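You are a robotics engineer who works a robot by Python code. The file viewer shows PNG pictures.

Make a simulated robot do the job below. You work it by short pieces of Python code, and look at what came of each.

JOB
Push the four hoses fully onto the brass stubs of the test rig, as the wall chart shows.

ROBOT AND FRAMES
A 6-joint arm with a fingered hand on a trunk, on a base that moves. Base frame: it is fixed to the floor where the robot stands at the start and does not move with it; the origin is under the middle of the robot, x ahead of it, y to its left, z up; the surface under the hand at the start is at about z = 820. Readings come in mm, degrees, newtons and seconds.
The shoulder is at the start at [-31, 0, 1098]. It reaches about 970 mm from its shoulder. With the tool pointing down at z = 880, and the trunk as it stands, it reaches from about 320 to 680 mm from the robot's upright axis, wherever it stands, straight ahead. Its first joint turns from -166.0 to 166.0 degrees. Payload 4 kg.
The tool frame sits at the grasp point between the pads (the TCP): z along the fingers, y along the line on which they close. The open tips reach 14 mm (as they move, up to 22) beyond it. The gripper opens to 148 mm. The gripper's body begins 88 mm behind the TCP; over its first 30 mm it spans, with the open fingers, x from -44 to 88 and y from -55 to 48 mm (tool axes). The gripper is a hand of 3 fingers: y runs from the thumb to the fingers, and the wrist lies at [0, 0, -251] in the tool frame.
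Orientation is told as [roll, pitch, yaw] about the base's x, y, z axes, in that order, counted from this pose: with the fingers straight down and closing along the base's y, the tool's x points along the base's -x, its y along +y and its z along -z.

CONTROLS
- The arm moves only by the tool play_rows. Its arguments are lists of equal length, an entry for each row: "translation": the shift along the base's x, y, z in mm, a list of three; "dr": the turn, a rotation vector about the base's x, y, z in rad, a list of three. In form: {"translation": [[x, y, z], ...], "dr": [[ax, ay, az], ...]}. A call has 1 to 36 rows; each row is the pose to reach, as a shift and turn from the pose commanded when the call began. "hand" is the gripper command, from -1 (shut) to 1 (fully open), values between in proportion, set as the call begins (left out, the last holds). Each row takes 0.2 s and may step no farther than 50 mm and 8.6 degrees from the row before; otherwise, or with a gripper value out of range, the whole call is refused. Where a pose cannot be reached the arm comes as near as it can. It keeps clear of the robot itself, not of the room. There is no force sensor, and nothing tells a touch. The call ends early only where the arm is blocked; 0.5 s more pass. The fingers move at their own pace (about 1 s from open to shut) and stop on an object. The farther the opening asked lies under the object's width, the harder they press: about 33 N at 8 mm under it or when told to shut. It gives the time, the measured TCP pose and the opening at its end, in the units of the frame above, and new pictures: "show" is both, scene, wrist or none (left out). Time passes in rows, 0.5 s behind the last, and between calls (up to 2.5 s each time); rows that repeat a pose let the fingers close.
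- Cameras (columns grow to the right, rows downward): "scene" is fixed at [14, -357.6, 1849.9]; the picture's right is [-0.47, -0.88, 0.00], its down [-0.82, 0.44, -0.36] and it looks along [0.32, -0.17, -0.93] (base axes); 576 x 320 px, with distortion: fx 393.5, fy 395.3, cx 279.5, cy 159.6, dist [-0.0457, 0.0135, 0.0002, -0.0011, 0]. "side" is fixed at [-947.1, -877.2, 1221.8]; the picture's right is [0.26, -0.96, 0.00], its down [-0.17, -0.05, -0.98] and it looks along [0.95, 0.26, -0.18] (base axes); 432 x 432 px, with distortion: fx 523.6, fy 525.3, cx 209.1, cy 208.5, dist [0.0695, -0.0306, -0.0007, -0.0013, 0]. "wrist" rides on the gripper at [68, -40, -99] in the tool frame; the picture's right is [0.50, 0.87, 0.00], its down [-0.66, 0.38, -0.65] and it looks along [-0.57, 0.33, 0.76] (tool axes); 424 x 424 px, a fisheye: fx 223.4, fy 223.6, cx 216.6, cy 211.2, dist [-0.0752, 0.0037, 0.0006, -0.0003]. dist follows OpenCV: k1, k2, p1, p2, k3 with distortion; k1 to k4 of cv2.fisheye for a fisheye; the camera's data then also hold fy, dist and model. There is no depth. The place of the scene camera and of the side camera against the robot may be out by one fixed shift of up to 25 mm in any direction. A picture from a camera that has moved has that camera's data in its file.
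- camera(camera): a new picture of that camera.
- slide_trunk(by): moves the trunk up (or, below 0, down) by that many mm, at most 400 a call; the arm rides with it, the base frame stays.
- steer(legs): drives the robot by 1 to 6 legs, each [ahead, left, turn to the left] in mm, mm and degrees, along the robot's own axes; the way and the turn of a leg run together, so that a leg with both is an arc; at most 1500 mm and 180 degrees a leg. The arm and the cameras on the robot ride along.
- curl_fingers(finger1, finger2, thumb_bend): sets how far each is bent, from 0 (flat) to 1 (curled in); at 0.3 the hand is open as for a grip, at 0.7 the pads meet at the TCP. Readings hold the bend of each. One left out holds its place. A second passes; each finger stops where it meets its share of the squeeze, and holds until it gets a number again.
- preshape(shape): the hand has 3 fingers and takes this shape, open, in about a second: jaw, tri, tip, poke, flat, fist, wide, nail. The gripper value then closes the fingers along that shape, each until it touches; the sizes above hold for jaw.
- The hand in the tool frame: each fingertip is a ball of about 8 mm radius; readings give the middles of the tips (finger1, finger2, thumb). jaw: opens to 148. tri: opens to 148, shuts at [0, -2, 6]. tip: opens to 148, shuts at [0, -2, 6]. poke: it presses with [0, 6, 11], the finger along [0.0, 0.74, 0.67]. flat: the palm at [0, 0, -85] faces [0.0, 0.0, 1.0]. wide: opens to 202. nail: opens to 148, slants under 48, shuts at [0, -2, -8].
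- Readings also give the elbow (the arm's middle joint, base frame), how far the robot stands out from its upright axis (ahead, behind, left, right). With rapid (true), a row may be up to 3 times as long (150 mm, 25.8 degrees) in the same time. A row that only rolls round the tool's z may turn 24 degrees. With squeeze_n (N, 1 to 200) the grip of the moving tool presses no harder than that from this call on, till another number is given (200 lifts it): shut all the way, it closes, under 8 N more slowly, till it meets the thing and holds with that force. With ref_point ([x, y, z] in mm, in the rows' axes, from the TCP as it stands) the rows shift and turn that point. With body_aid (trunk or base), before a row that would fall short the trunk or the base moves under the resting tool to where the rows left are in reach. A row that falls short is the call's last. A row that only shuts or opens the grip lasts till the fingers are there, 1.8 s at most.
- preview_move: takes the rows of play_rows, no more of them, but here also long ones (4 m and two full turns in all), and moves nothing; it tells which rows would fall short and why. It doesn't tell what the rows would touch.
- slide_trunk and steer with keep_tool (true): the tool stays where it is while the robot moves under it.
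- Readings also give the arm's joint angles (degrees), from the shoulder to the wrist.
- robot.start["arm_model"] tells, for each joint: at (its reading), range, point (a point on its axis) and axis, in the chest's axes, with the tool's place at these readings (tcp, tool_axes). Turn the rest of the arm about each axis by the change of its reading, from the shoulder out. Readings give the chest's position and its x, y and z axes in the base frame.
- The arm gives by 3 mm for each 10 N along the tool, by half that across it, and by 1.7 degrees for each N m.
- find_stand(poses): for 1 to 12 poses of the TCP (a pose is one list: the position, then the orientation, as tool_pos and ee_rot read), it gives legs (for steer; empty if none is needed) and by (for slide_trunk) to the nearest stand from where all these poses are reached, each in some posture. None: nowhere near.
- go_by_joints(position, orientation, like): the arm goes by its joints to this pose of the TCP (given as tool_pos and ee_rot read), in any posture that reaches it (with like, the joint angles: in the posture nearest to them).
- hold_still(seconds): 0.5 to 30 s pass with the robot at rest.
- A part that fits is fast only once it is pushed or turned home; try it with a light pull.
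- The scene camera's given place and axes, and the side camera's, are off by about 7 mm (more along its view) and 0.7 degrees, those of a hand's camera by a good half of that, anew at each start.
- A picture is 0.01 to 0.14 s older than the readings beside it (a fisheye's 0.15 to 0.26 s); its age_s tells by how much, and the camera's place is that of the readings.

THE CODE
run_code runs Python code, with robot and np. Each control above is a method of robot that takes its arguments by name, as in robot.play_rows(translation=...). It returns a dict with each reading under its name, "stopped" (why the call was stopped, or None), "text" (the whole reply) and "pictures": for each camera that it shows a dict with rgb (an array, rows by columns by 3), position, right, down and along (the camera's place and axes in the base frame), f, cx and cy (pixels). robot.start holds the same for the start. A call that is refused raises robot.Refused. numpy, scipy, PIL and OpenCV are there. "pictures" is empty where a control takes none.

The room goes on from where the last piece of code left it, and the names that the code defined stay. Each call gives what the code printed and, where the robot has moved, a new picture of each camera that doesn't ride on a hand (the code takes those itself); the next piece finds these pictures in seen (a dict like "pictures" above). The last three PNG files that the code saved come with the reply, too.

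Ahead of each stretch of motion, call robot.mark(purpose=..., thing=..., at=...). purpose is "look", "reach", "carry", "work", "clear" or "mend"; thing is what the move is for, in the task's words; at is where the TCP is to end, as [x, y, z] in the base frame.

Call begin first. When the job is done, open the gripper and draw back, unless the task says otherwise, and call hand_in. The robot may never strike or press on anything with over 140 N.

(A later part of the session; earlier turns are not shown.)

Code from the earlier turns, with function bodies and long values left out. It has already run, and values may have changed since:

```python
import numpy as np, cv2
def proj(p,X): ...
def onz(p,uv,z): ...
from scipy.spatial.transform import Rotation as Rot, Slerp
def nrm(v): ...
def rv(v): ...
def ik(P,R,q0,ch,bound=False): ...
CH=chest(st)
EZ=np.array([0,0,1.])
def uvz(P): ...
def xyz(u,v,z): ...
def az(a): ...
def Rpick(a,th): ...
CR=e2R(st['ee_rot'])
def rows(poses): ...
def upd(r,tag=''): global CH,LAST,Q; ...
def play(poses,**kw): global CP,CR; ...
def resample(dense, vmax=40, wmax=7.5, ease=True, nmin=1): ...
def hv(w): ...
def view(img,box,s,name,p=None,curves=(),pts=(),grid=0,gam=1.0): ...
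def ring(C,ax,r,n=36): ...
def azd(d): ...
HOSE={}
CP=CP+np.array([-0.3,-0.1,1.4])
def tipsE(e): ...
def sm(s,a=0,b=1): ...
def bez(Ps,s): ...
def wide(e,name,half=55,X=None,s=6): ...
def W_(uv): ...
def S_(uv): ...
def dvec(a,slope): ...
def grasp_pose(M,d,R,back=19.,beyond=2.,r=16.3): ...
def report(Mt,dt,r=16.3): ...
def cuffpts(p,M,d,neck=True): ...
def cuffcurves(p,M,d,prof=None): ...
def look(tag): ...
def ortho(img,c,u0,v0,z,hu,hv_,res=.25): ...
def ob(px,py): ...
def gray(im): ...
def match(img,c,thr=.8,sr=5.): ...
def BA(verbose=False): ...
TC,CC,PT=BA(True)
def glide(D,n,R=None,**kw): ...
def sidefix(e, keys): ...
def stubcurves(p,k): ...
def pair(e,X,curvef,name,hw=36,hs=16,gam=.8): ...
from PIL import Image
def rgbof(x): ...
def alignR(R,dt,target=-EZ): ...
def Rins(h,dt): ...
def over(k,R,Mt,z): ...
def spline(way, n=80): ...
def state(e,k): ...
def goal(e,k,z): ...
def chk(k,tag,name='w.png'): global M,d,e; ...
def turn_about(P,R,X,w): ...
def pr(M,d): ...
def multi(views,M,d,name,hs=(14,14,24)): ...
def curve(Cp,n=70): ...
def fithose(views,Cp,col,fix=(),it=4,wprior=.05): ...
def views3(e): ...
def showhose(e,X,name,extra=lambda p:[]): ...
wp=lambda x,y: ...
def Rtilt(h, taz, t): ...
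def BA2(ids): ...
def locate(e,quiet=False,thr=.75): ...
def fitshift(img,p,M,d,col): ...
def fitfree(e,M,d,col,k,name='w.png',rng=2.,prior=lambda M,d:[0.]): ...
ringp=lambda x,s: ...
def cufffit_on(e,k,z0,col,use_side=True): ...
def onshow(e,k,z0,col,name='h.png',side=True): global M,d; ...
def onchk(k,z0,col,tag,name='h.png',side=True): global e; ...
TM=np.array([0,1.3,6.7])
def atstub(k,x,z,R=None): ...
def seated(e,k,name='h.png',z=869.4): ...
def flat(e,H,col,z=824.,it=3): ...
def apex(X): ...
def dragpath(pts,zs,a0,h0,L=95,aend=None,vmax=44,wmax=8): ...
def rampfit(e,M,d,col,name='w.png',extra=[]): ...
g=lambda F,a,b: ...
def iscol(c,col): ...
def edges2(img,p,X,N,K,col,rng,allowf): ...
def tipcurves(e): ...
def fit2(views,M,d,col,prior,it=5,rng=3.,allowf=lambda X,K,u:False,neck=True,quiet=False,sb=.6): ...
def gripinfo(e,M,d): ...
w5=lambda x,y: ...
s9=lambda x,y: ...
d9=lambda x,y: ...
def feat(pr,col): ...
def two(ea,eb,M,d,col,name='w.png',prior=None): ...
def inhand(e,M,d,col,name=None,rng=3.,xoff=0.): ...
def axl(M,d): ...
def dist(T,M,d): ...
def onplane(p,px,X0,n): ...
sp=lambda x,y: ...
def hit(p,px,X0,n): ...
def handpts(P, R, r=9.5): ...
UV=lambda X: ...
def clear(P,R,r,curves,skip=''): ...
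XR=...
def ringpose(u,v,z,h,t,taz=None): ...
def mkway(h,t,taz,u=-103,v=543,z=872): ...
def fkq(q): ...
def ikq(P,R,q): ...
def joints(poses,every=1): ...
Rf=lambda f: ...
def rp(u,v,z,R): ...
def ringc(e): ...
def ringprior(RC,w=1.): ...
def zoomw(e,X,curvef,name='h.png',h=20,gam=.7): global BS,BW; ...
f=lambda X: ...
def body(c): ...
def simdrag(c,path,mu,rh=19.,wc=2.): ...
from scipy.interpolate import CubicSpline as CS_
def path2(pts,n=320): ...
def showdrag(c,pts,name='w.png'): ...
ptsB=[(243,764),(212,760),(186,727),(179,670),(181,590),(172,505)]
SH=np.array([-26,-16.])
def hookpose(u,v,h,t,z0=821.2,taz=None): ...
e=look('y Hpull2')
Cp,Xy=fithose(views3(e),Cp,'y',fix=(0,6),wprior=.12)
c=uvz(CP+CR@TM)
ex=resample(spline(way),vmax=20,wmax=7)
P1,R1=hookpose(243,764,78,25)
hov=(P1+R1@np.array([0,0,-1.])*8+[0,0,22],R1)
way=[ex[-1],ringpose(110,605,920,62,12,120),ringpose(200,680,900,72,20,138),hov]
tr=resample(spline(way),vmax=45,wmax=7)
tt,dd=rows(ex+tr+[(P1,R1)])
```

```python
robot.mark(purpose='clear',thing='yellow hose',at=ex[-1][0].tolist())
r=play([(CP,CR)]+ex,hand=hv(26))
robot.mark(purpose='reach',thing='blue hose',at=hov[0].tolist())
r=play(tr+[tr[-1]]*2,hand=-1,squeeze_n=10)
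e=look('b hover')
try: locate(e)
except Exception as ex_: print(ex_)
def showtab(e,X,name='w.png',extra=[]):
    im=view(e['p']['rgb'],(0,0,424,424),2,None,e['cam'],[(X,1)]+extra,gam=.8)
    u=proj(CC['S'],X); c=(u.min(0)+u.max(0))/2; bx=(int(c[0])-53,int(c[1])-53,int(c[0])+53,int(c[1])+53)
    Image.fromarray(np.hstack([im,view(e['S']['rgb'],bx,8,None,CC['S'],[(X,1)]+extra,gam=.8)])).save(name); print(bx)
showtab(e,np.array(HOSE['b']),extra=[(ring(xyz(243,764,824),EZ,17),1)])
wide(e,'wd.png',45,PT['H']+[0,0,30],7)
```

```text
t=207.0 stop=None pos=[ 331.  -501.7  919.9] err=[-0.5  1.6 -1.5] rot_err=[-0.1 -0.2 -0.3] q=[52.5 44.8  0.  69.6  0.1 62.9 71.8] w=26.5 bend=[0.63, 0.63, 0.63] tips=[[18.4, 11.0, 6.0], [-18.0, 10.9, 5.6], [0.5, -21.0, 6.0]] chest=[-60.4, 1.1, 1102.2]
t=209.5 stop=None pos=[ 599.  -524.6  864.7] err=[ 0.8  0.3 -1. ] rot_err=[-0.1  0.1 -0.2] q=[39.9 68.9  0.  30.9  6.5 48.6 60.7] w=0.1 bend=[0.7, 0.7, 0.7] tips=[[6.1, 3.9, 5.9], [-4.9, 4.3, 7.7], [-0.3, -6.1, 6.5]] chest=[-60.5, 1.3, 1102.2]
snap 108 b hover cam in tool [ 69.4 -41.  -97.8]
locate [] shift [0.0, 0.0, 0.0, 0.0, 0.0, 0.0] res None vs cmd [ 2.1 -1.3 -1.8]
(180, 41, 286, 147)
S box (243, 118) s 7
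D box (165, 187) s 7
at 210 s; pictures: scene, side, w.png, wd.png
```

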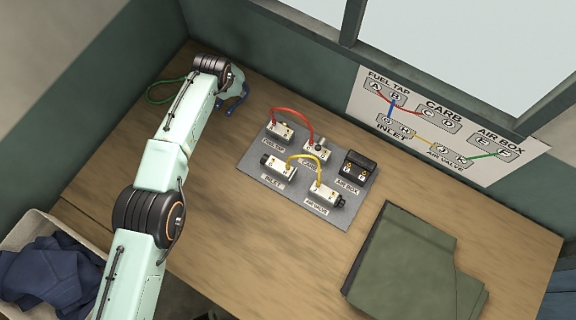

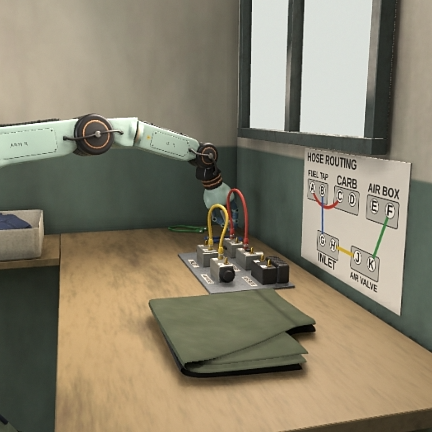

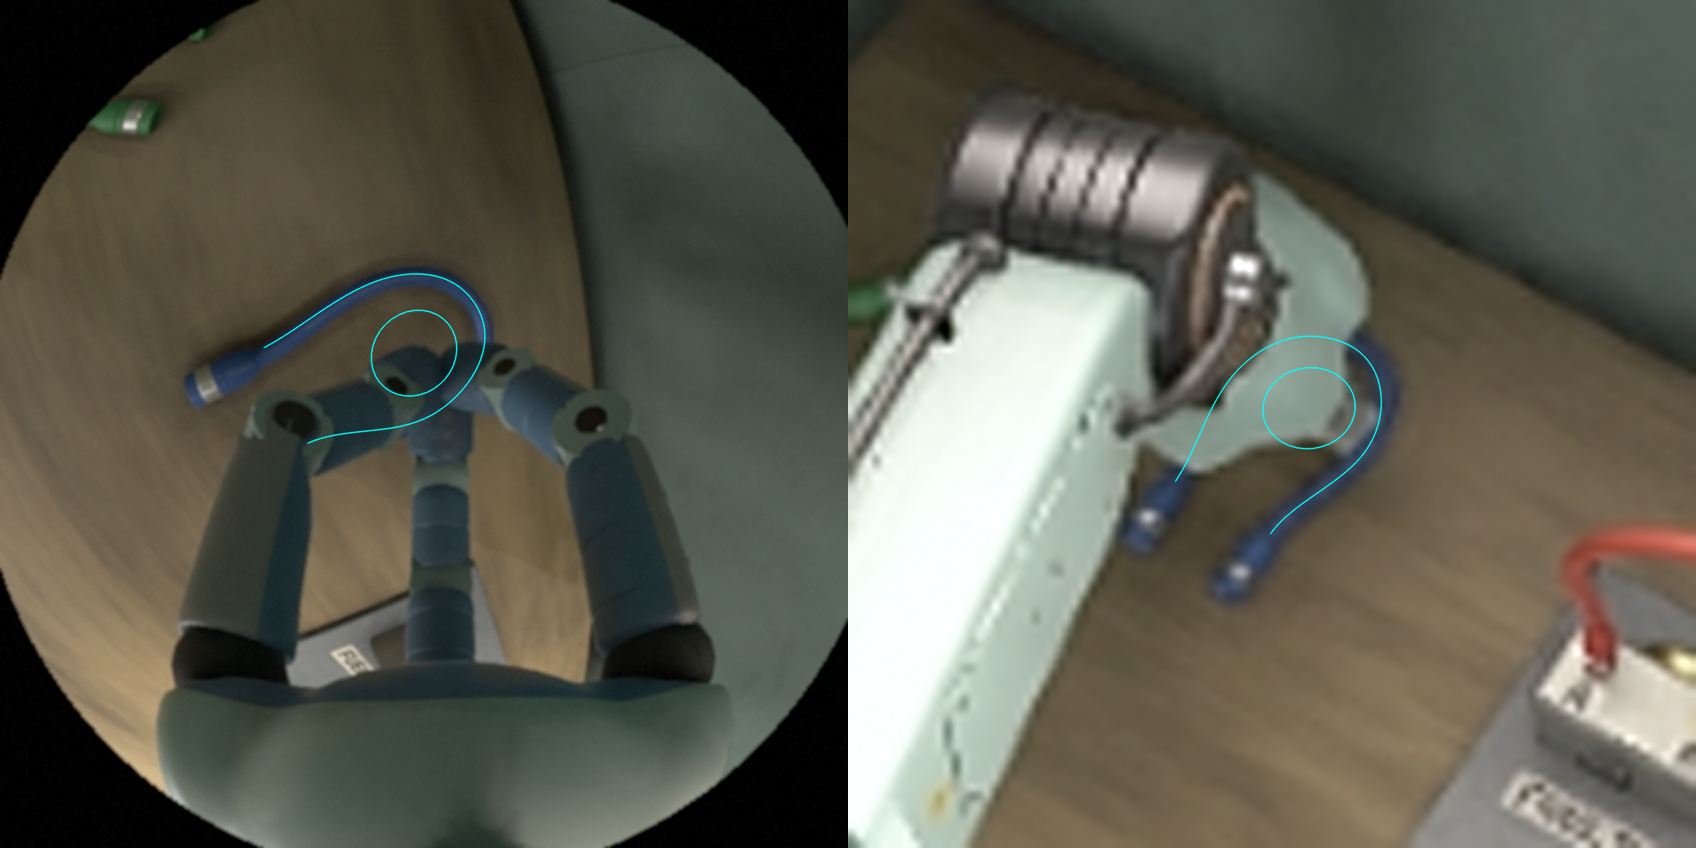

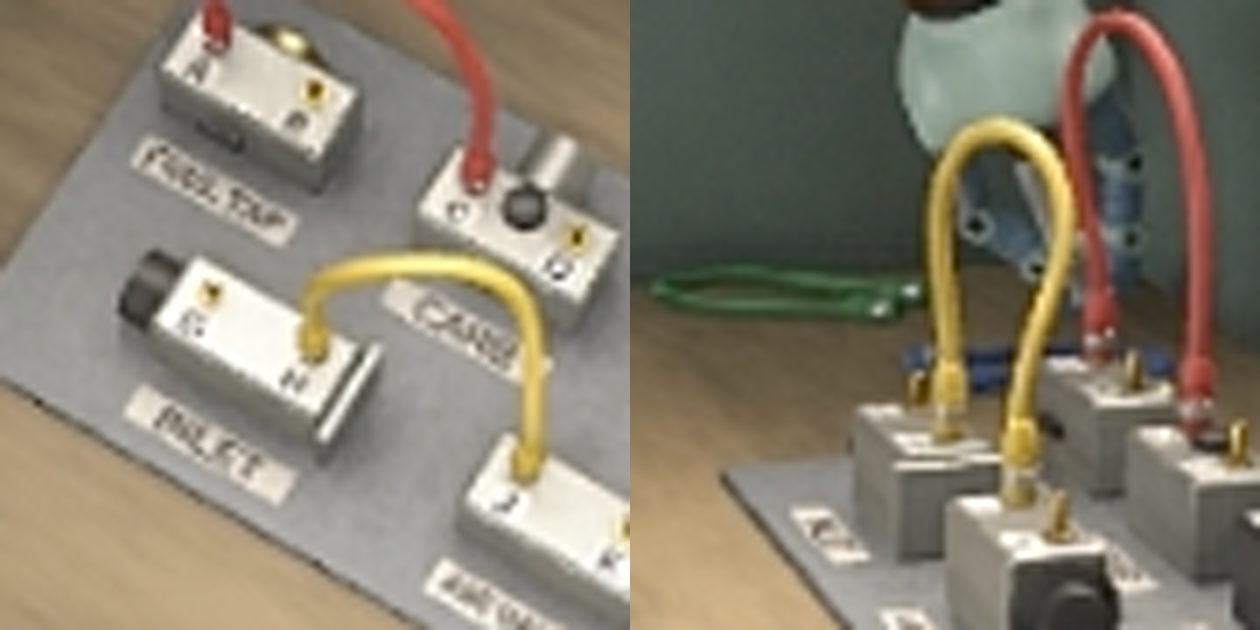

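```python
pts=[(242,765),(211,761),(185,728),(178,670),(180,590),(171,505)]
Pth=path2(pts,120); dense=[]
for i,(u,v) in enumerate(Pth):
    f=i/(len(Pth)-1); dist_=np.linalg.norm([u-SH[0],v-SH[1]])
    t=25*(1-sm(f,.06,.72)); h=78-30*sm(f,.25,1)
    dense.append(hookpose(u,v,h,max(t,1e-3),z0=822.0,taz=140))
dr=resample(dense,vmax=24,wmax=6)
dn=resample([(CP,CR),dense[0]],vmax=14)
print(len(dn),len(dr)); print(joints(dn+dr).round(0).astype(int)[:,2].tolist())
print([min(clear(P,R,7,{'r':XR})['r'][0],99) for P,R in dr])
tt,dd=rows(dn+dr); txt=robot.preview_move(translation=tt,dr=dd)['text']; print(txt); assert txt.startswith('every')
robot.mark(purpose='work',thing='blue hose, drawn into reach',at=dr[-1][0].tolist())
r=play(dn+dr+[dr[-1]])
e=look('b dragged')
showtab(e,np.array([xyz(171,505,824),xyz(172,505,824)]))
```

```text
5 15
[31, 29, 28, 26, 26, 29, 35, 42, 48, 52, 54, 55, 57, 60, 66, 73, 79, 85, 89, 91]
[80, 64, 47, 40, 40, 46, 57, 69, 83, 99, 99, 99, 99, 99, 99]
every row is in reach
fingertips at the last pose, as now bent (base frame): [[410.0, -351.0, 830.0], [401.0, -344.0, 829.0], [412.0, -340.0, 830.0]]
t=214.0 stop=None pos=[ 406.9 -343.3  836. ] err=[-0.4  0.8 -0. ] rot_err=[ 0.2 -0.2  0.3] q=[38.4 40.5  0.  91.8  8.6 41.1 87.2] w=0.1 bend=[0.7, 0.71, 0.7] tips=[[6.8, 3.0, 6.3], [-3.5, 3.8, 6.4], [-0.3, -6.1, 6.5]] chest=[-60.5, 1.1, 1102.1]
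snap 109 b dragged cam in tool [ 68.6 -40.1 -98.9]
Traceback (most recent call last):
  File "code183", line 15, in <module>
    showtab(e,np.array([xyz(171,505,824),xyz(172,505,824)]))
    ~~~~~~~^^^^^^^^^^^^^^^^^^^^^^^^^^^^^^^^^^^^^^^^^^^^^^^^^
  File "code182", line 9, in showtab
    im=view(e['p']['rgb'],(0,0,424,424),2,None,e['cam'],[(X,1)]+extra,gam=.8)
                                               ~^^^^^^^
KeyError: 'cam'
at 214 s; pictures: scene, side
```

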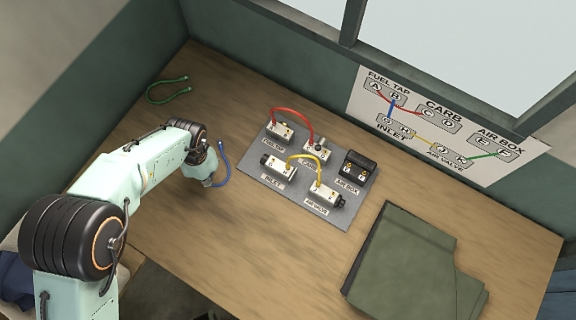

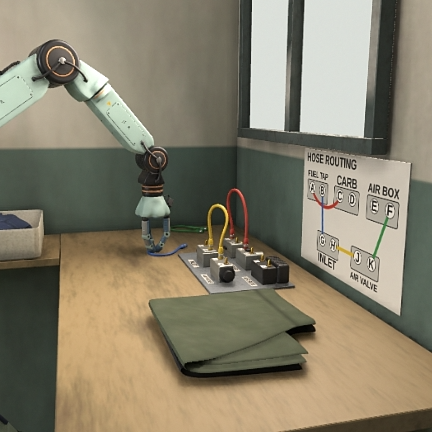

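```python
locate(e)
showtab(e,np.array([xyz(171,505,824),xyz(172,505,824)]))
```

```text
locate [] shift [0.0, 0.0, 0.0, 0.0, 0.0, 0.0] res None vs cmd [ 0.2 -2.5 -0.4]
(153, 122, 259, 228)
at 214 s; pictures: w.png
```

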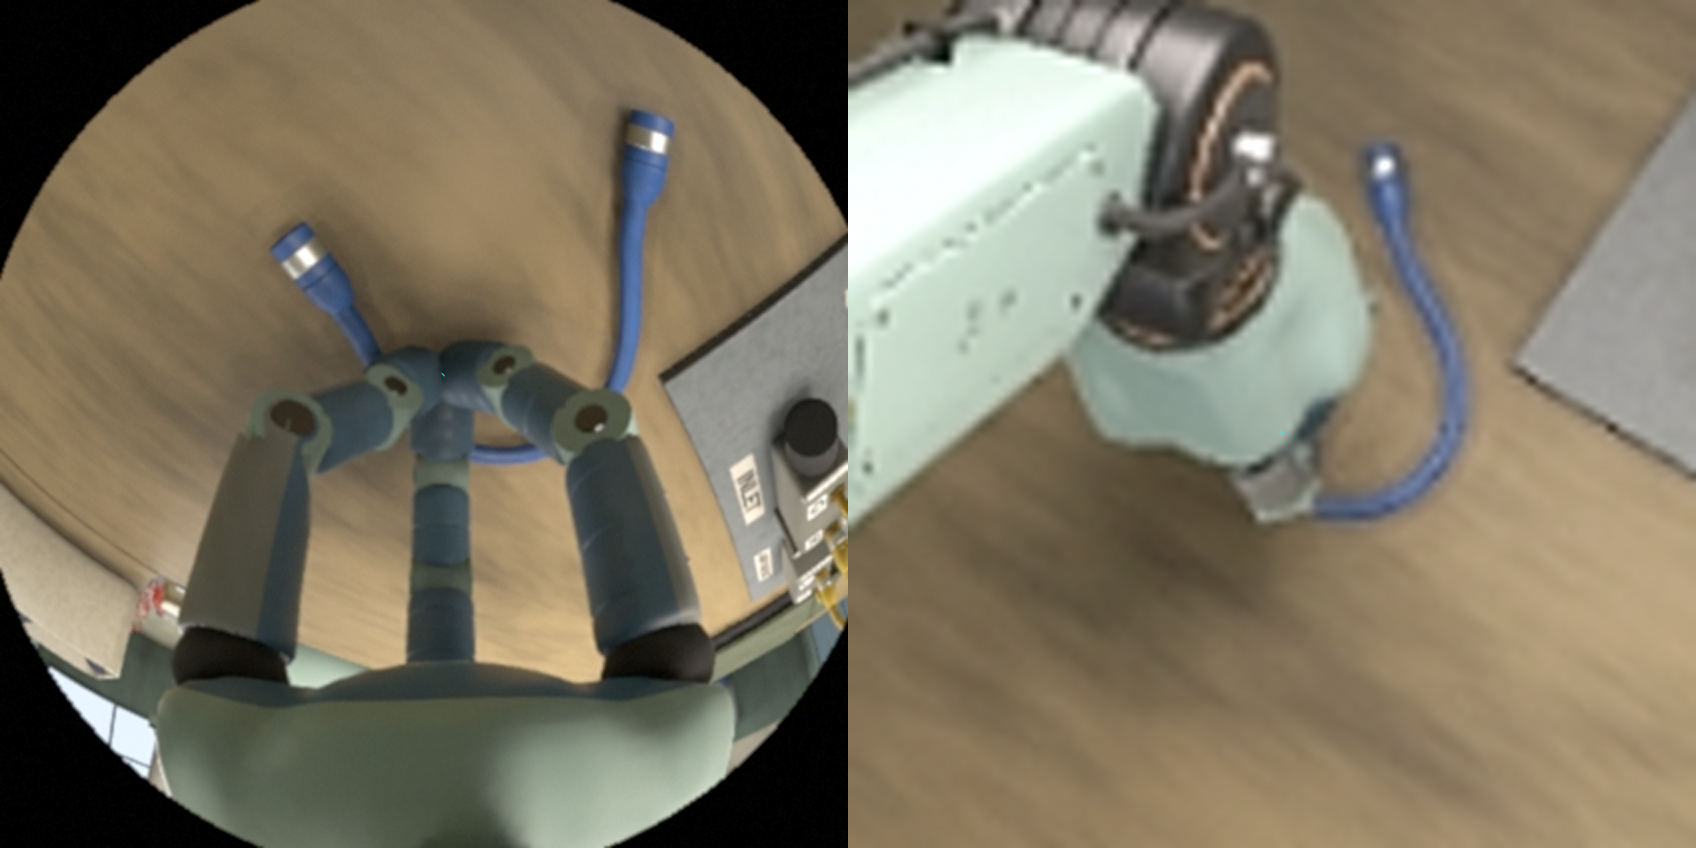

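```python
w2=lambda x,y,z=824.:onz(e['cam'],np.array([(x+.5)/2-.5,(y+.5)/2-.5]),z)
s8=lambda x,y,bx,z=824.:onz(CC['S'],np.array([bx[0]+(x-848+.5)/8-.5,bx[1]+(y+.5)/8-.5]),z)
bx=(153,122)
W=[w2(288,233,826),w2(345,310),w2(372,355),w2(480,455),w2(545,452),w2(615,385),w2(630,320),w2(633,240),w2(637,205),w2(652,115,826)]
S=[s8(*q,bx) for q in ((1315,508),(1380,503),(1440,455),(1455,380),(1425,295),(1392,225),(1380,148))]
print([uvz(p)[:2].round(0).tolist() for p in W]); print([uvz(p)[:2].round(0).tolist() for p in S])
Xb=curve([W[1],W[2],(W[2]+S[0])/2+xyz(0,-4,0),S[0],W[3],W[4],W[5],W[6],W[7],W[8]])
print(np.linalg.norm(np.diff(Xb,axis=0),axis=1).sum(), uvz(Xb[35]), azd(np.cross(EZ,Xb[38]-Xb[32])))
showtab(e,Xb,extra=[(ring(Xb[35],EZ,4),1)])
```

```text
[[236.0, 507.0], [208.0, 500.0], [191.0, 494.0], [136.0, 491.0], [120.0, 510.0], [130.0, 546.0], [149.0, 563.0], [171.0, 577.0], [179.0, 585.0], [200.0, 605.0]]
[[147.0, 489.0], [129.0, 501.0], [121.0, 526.0], [131.0, 551.0], [157.0, 571.0], [182.0, 587.0], [202.0, 608.0]]
201.58553503211334 [119.5 512.4 824. ] 19.84786773025385
(158, 115, 264, 221)
at 214 s; pictures: w.png
```

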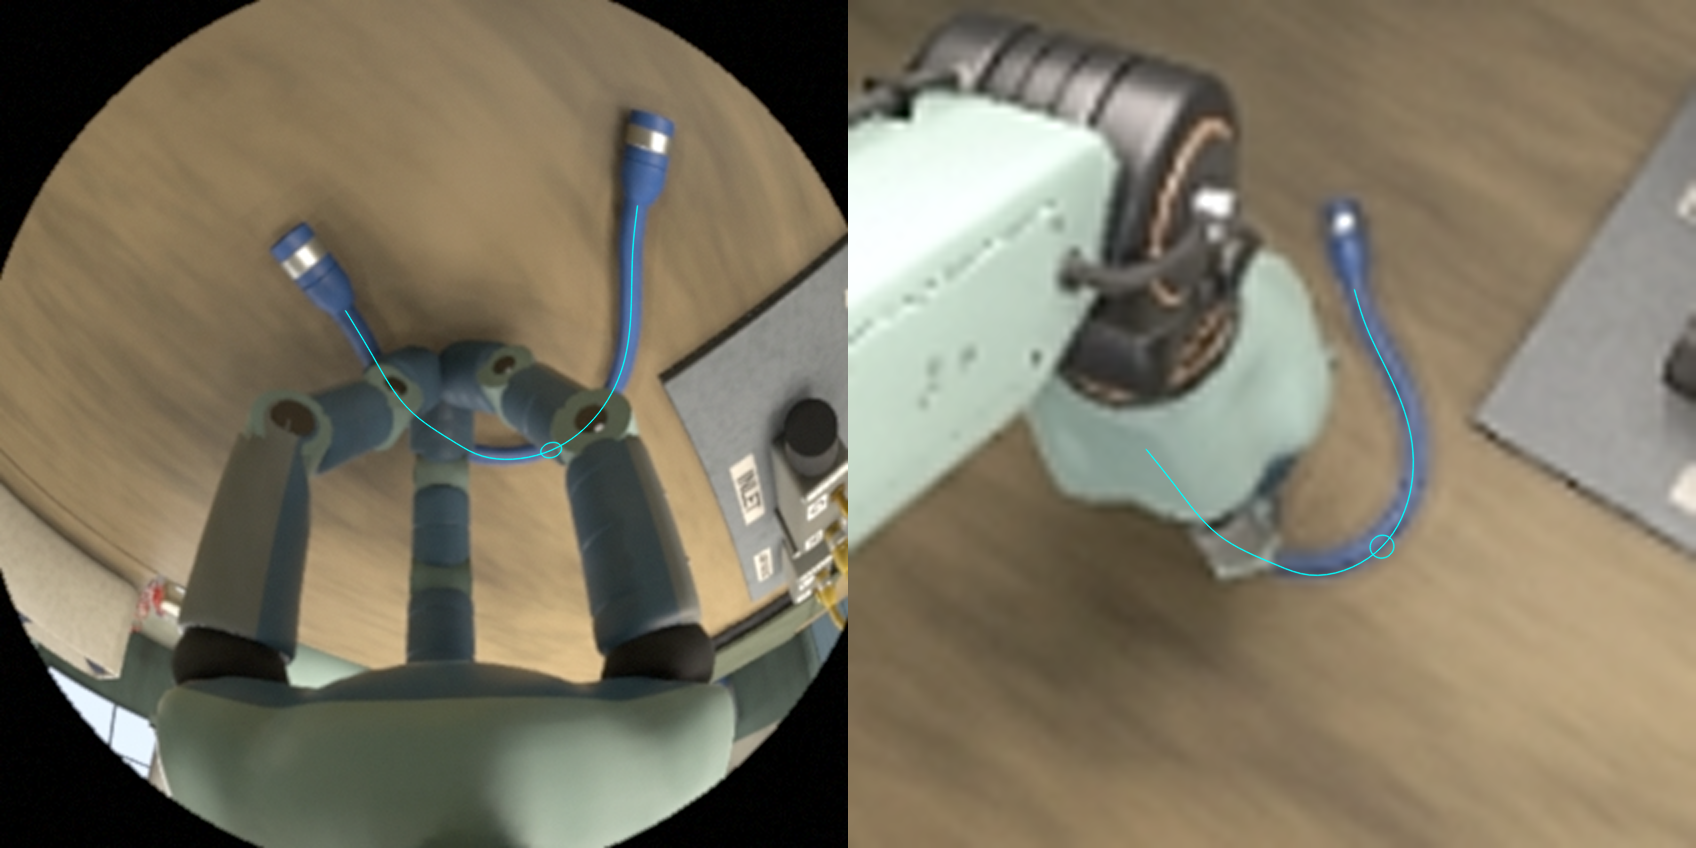

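```python
A=xyz(120.5,511,824); hb=15
Ph=A+az(hb)*-3; Ph[2]=864; Rb=Rpick(hb,0)
way=[(CP,CR),(CP+xyz(-6,4,16),Rpick(42,0)),(Ph,Rb)]
poses=resample(spline(way),vmax=30,wmax=8)
print(joints(poses)[-1].round(0),clear(Ph,Rb,82,{'r':XR}))
robot.mark(purpose='reach',thing='blue hose',at=[float(A[0]),float(A[1]),820.])
r=play(poses)
r=robot.preshape(shape='nail'); upd(r)
e=look('b nail'); locate(e)
showtab(e,Xb,extra=[(ring(A,EZ,4),1)])
```

```text
[ 44.  37.  94.   9.  43. 114.] {'r': (113, 'cam'), 'rig': (16, 'f11', 'inlet')}
t=215.8 stop=None pos=[ 365.1 -375.7  863.9] err=[ 0.9  0.4 -0.1] rot_err=[ 0.  -0.1 -0.2] q=[ 44.1  37.    0.   94.3   9.   42.7 114.7] w=0.1 bend=[0.7, 0.7, 0.7] tips=[[6.8, 3.0, 6.3], [-4.9, 4.3, 7.0], [-0.3, -6.1, 6.5]] chest=[-60.3, 1.3, 1102.2]
t=216.7 stop=None pos=[ 365.6 -375.6  863.7] err=[ 1.4  0.5 -0.3] rot_err=[ 0.  -0.1 -0.2] q=[ 44.   37.    0.   94.2   9.   42.7 114.8] w=141.1 bend=[0.32, 0.31, 0.32] tips=[[67.0, 38.4, 8.5], [-68.3, 39.8, 6.9], [0.4, -78.1, 8.1]] chest=[-60.4, 1.2, 1102.2]
snap 110 b nail cam in tool [ 68.4 -39.2 -99.9]
locate [] shift [0.0, 0.0, 0.0, 0.0, 0.0, 0.0] res None vs cmd [ 1.2 -1.  -0.2]
(158, 115, 264, 221)
at 217 s; pictures: scene, side, w.png
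```

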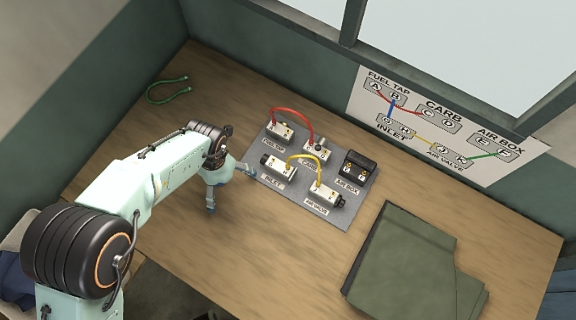

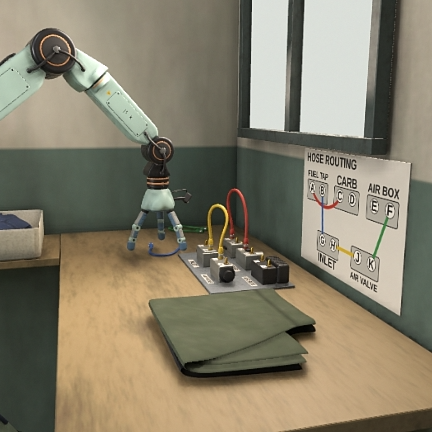

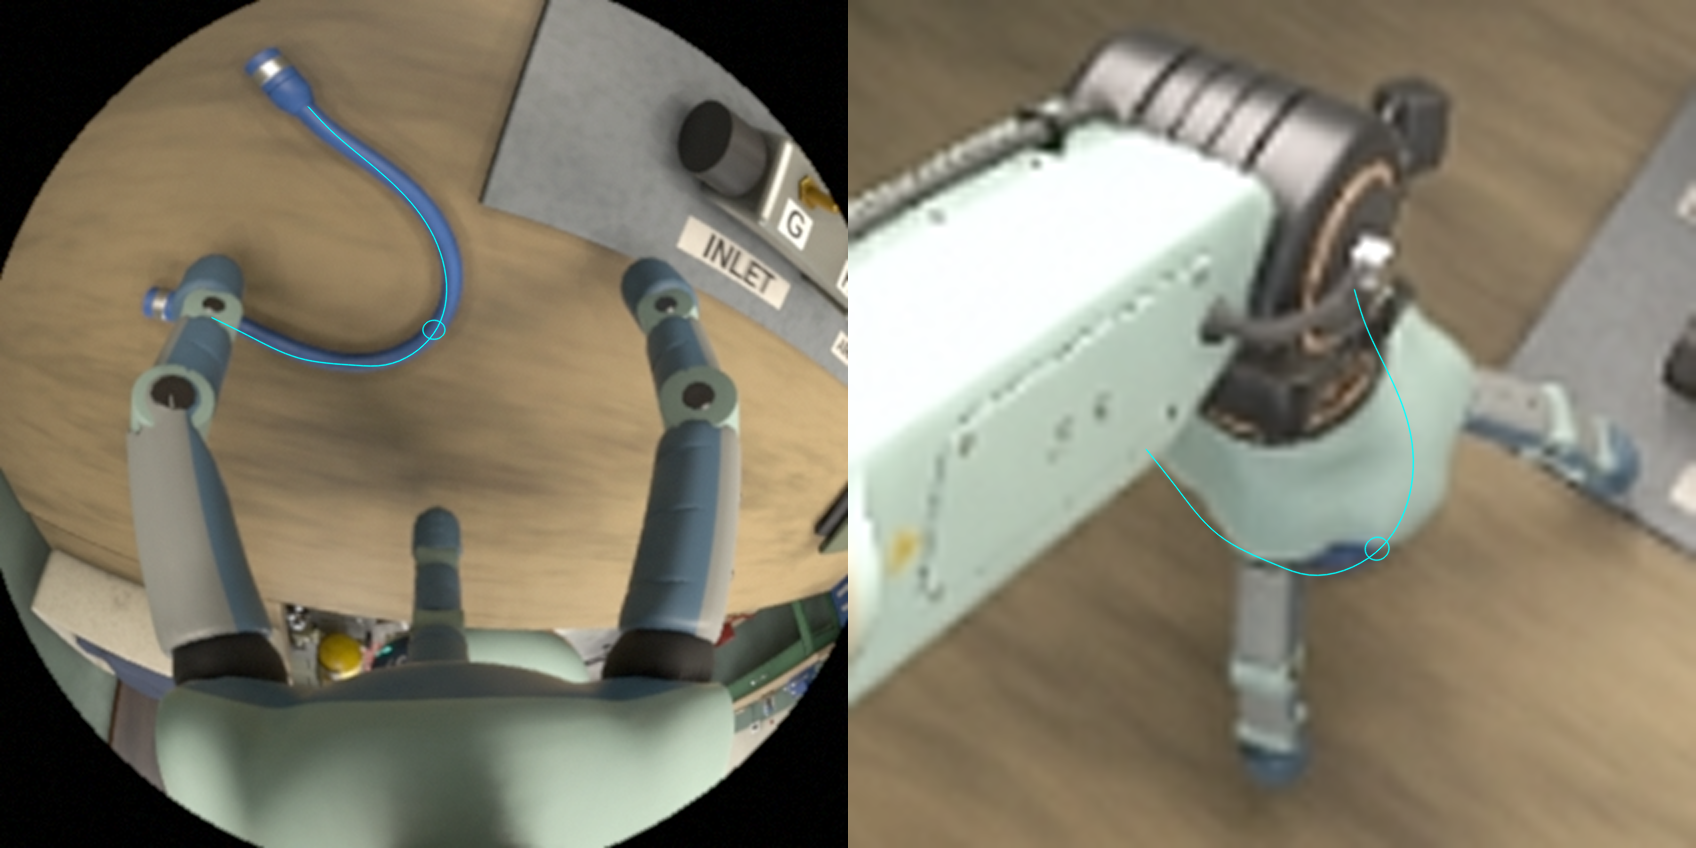

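```python
Xb=flat(e,Xb,'b'); s=np.r_[0,np.cumsum(np.linalg.norm(np.diff(Xb,axis=0),axis=1))]; i=np.argmin(abs(s-s[-1]/2))
A=Xb[i]; nb=azd(np.cross(EZ,Xb[i+4]-Xb[i-4])); print(uvz(A),nb,s[-1])
showtab(e,Xb,extra=[(ring(A,EZ,4),1)])
hb=nb if abs(nb-15)<20 else 15; Rb=Rpick(hb,0)
Pd=A-az(hb)*3; Pd[2]=820.6; Pd=Pd-np.array([1.2,-.3,0])
P0=CP.copy(); v=Rot.from_matrix(Rb@CR.T).as_rotvec(); R_0=CR.copy()
poses=[(P0+(Pd-P0)*np.array([min(1,f*1.6),min(1,f*1.6),f]),rv(v*min(1,f*1.6))@R_0) for f in (.05,.16,.36,.6,.82,.95,1,1)]
r=play(poses,hand=hv(30),squeeze_n=5)
e=look('b down'); locate(e)
Image.fromarray(view(e['p']['rgb'],(130,110,300,280),5,None,e['cam'],[(Xb,1)],gam=.8)).save('h.png')
```

```text
pts 64 half width 3.61
[119.3 513.7 824. ] 15.267213083212463 201.06594761702323
(159, 115, 265, 221)
t=218.9 stop=None pos=[ 363.4 -379.2  820.6] err=[ 0.1 -0.5  0. ] rot_err=[ 0.4 -0.6  0.1] q=[ 44.1  41.5   0.   94.1  10.8  38.2 112.4] w=41.5 bend=[0.67, 0.66, 0.5] tips=[[20.2, 12.0, -7.7], [-20.1, 11.7, -8.2], [-0.3, -27.6, -8.0]] chest=[-60.5, 0.9, 1101.9]
snap 111 b down cam in tool [ 67.7 -41.1 -99.1]
locate [] shift [0.0, 0.0, 0.0, 0.0, 0.0, 0.0] res None vs cmd [ 0.3 -0.9 -0. ]
at 219 s; pictures: scene, side, w.png, h.png
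```

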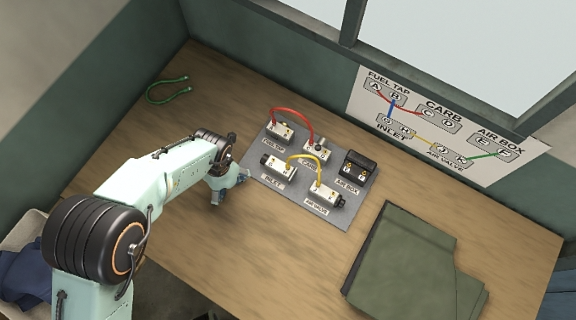

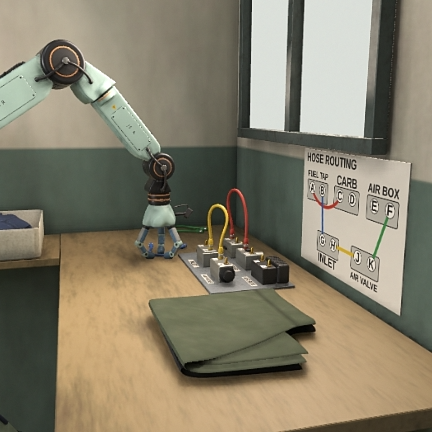

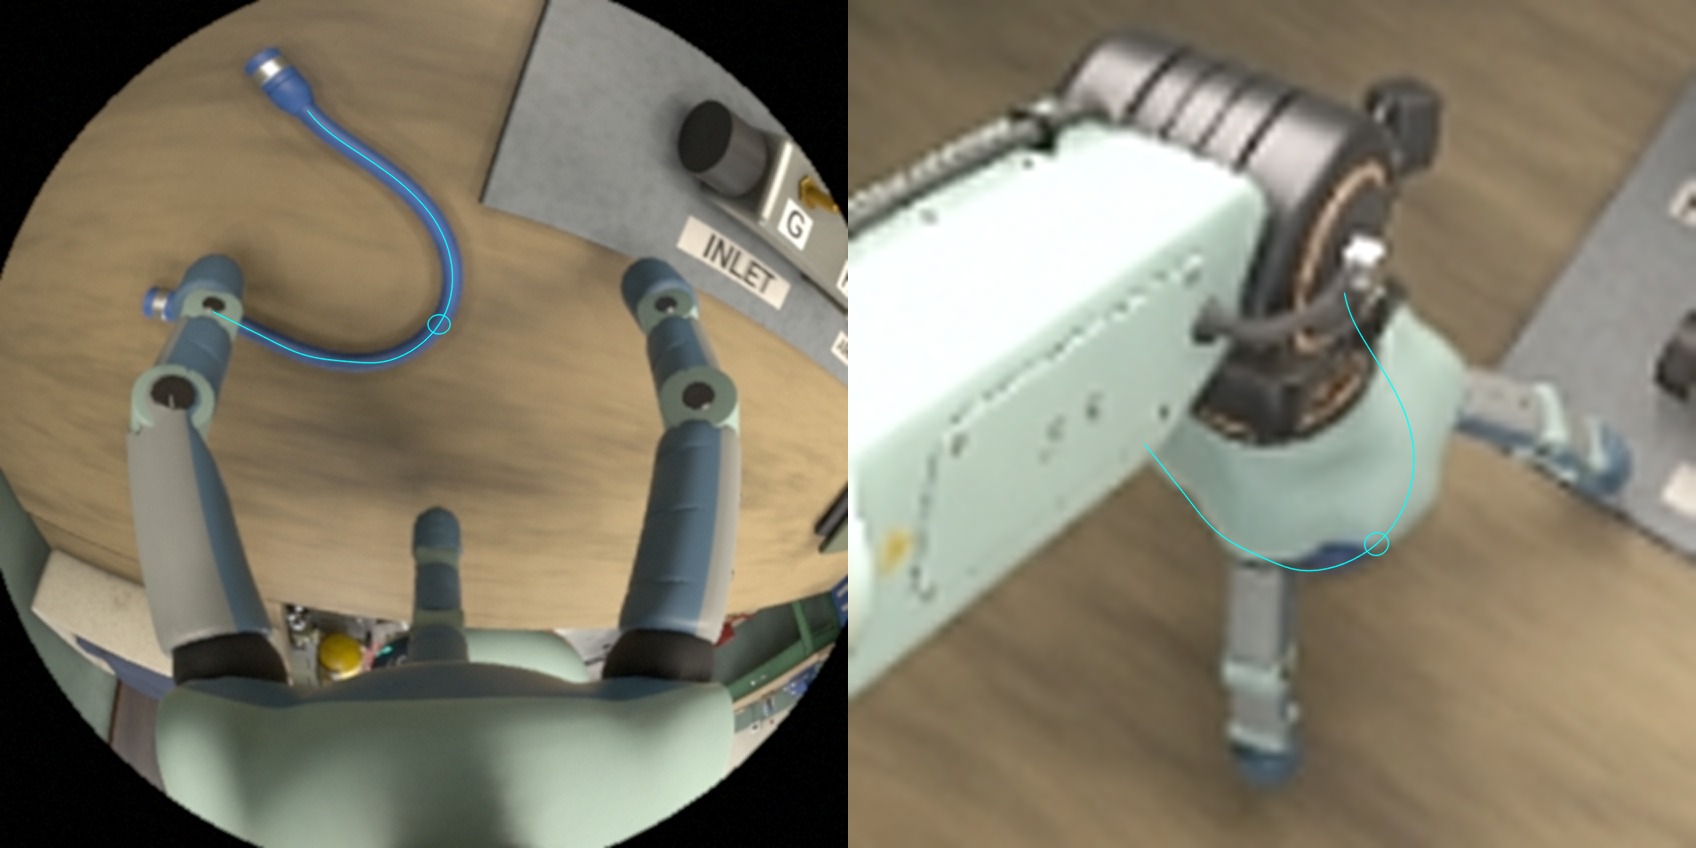

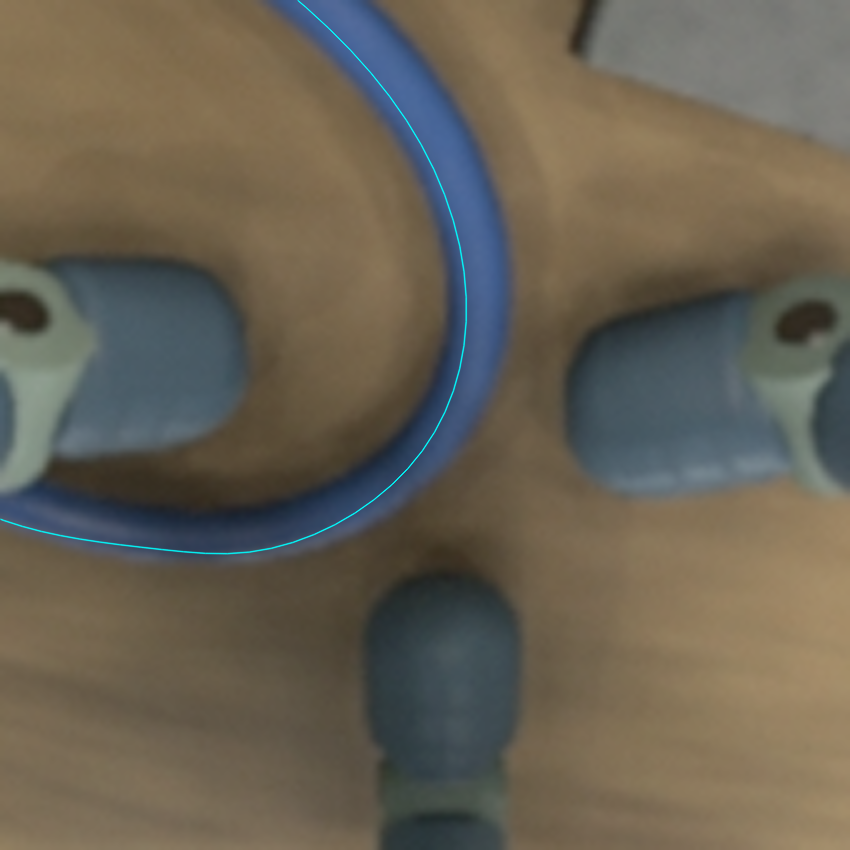

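```python
r=play([(CP+[0,0,.5],CR)]*2,hand=-1,squeeze_n=5)
e=look('b pinch'); locate(e)
Image.fromarray(view(e['p']['rgb'],(130,110,300,280),5,None,gam=.8)).save('h.png')
```

```text
t=220.8 stop=None pos=[ 364.4 -379.4  822.1] err=[ 1.1 -0.7  1. ] rot_err=[0.  0.  0.1] q=[ 43.8  41.5   0.   93.8   9.8  38.6 113.5] w=0.0 bend=[0.73, 0.74, 0.62] tips=[[8.9, 4.4, -6.1], [-7.6, 3.9, -5.3], [0.0, -11.7, -5.5]] chest=[-60.5, 1.3, 1102.1]
snap 112 b pinch cam in tool [ 67.7 -40.1 -98.2]
locate [] shift [0.0, 0.0, 0.0, 0.0, 0.0, 0.0] res None vs cmd [ 1.2 -0.7  0.6]
at 221 s; pictures: scene, side, h.png
```

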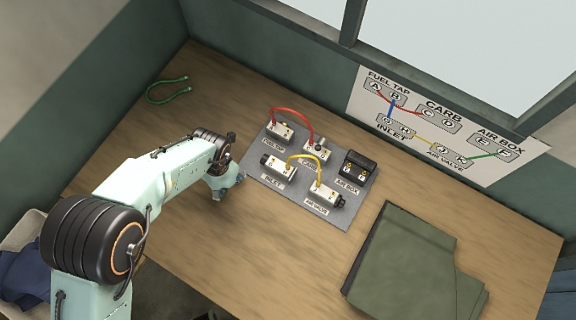

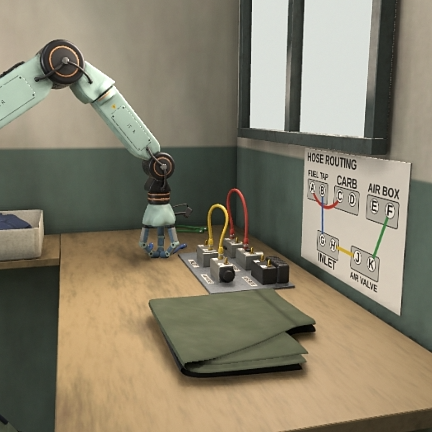

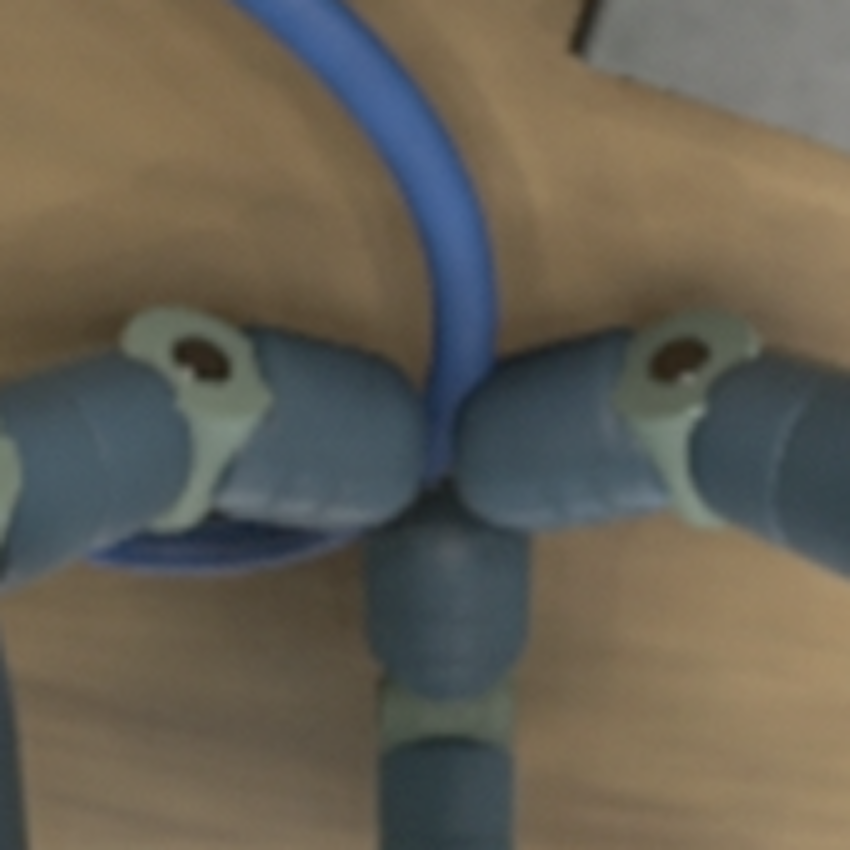

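```python
robot.mark(purpose='carry',thing='blue hose',at=xyz(-335,475,866).tolist())
r=play([(CP+[0,0,z],CR) for z in (6,14,22,28,28)])
e=look('b lift'); locate(e)
Image.fromarray(view(e['p']['rgb'],(0,0,424,424),2,None,gam=.8)).save('h.png')
wide(e,'wd.png',45,CP,7)
```

```text
t=221.9 stop=None pos=[ 363.7 -379.6  847.5] err=[ 0.4 -0.9 -1.6] rot_err=[-0.1 -0.   0.1] q=[ 44.1  38.9   0.   93.7   9.3  41.3 113.8] w=0.0 bend=[0.73, 0.74, 0.62] tips=[[8.1, 3.6, -6.7], [-7.6, 3.9, -5.3], [0.0, -11.7, -5.5]] chest=[-60.5, 1.3, 1102.2]
snap 113 b lift cam in tool [  68.3  -39.9 -100.5]
locate [] shift [0.0, 0.0, 0.0, 0.0, 0.0, 0.0] res None vs cmd [ 0.6 -0.2 -1.2]
S box (179, 136) s 7
D box (114, 202) s 7
at 222 s; pictures: scene, side, h.png, wd.png
```

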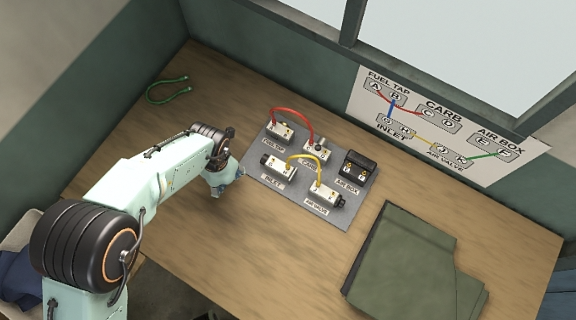

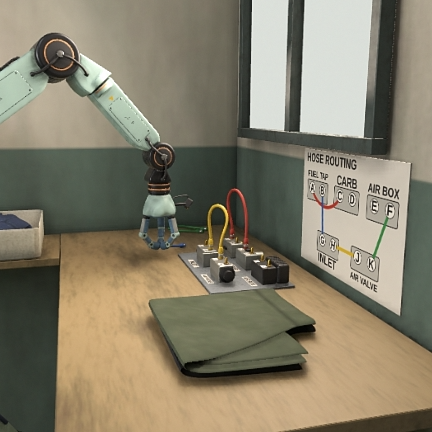

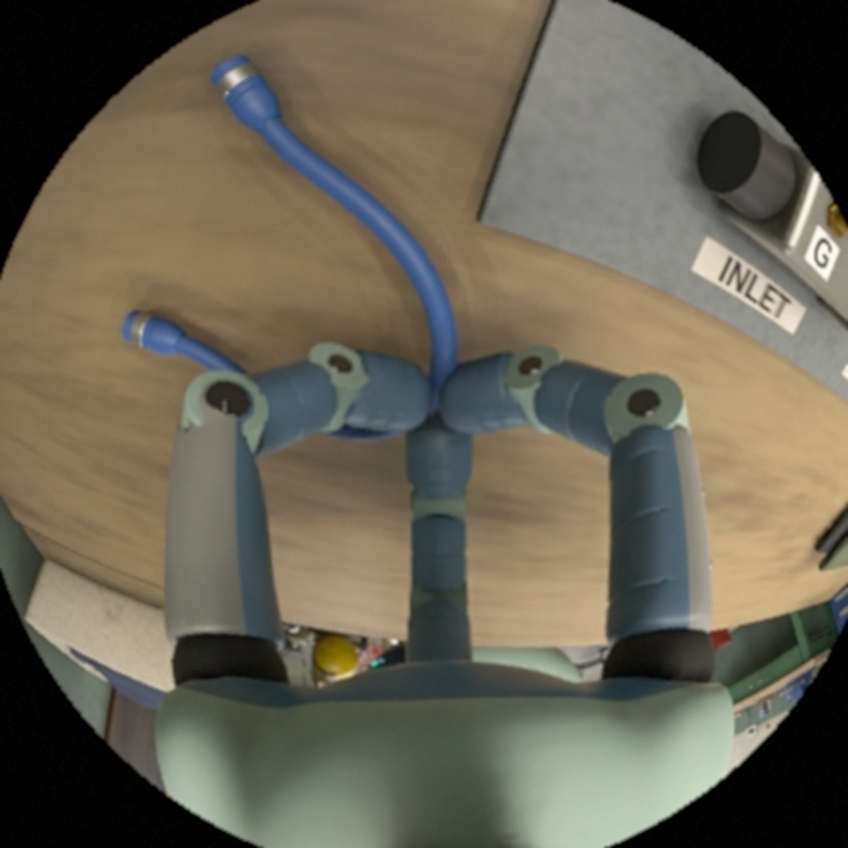

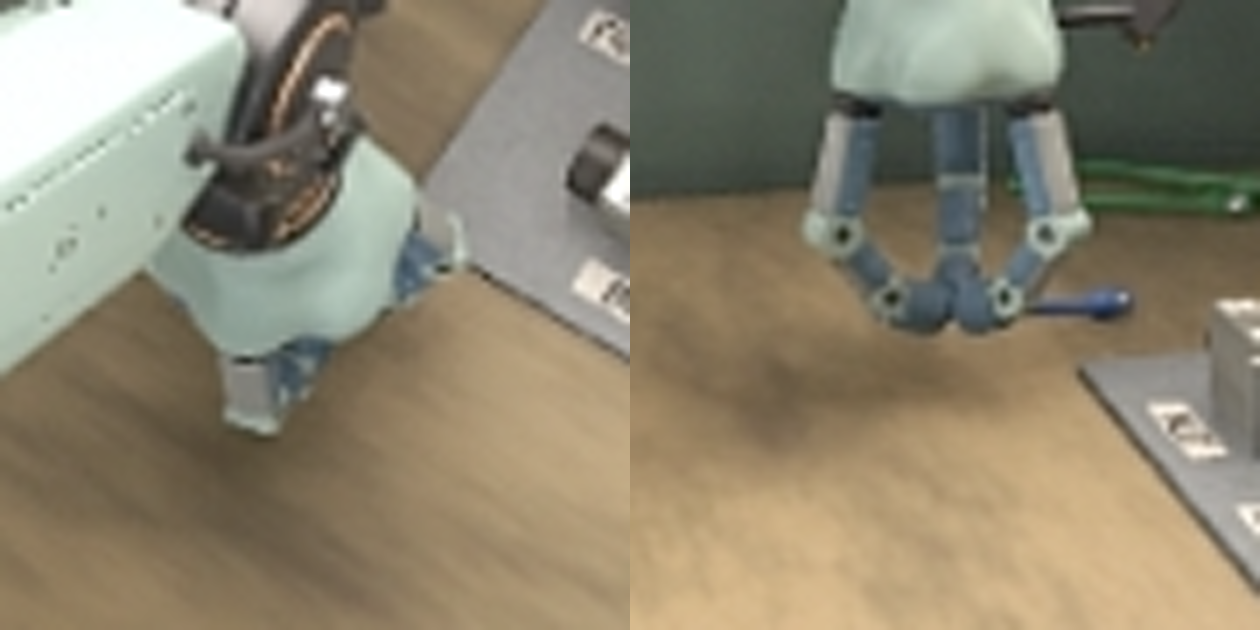

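```python
c=uvz(CP); print(c,hb)
pts=[(c[0],c[1]),(80,482),(0,463),(-130,468),(-250,480),(-335,486)]
poses,Aa=dragpath(pts,[c[2],855,860,865,868,868],12,hb,aend=31)
print(len(poses),Aa[::20].round(0)); print(joints(poses)[[0,len(poses)//2,-1]].round(0))
tt,dd=rows(poses); txt=robot.preview_move(translation=tt,dr=dd)['text']; print(txt); assert txt.startswith('every')
r=play(poses+[poses[-1]]*2)
e=look('b over cloth'); locate(e)
Image.fromarray(view(e['p']['rgb'],(0,0,424,424),2,None,gam=.8)).save('h.png')
wide(e,'wd.png',45,CP+xyz(50,0,-20),7)
```

```text
[115.5 512.  849.1] 15.267213083212463
13 [ 0. -7. -7. -1.  6. 11. 15. 17. 19. 19.]
[[ 45.  38.  96.  10.  41. 116.]
 [ 71.  35. 106.  14.  37.  69.]
 [ 91.  49.  83.  12.  49.  47.]]
every row is in reach
fingertips at the last pose, as now bent (base frame): [[-34.0, -598.0, 874.0], [-43.0, -586.0, 874.0], [-25.0, -582.0, 874.0]]
t=225.1 stop=None pos=[ -32.  -591.5  867.5] err=[ 3.8 -2.3 -0.5] rot_err=[-0.  -0.1  0. ] q=[90.4 48.6  0.  82.7 11.8 49.4 47.6] w=0.0 bend=[0.73, 0.74, 0.62] tips=[[7.9, 4.0, -7.4], [-7.6, 3.9, -5.3], [0.0, -11.7, -5.5]] chest=[-60.3, 1.2, 1102.2]
snap 114 b over cloth cam in tool [ 67.8 -39.4 -99.7]
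locate [] shift [0.0, 0.0, 0.0, 0.0, 0.0, 0.0] res None vs cmd [ 2.5  2.1 -0.5]
S box (310, 226) s 7
D box (138, 251) s 7
at 225 s; pictures: scene, side, h.png, wd.png
```

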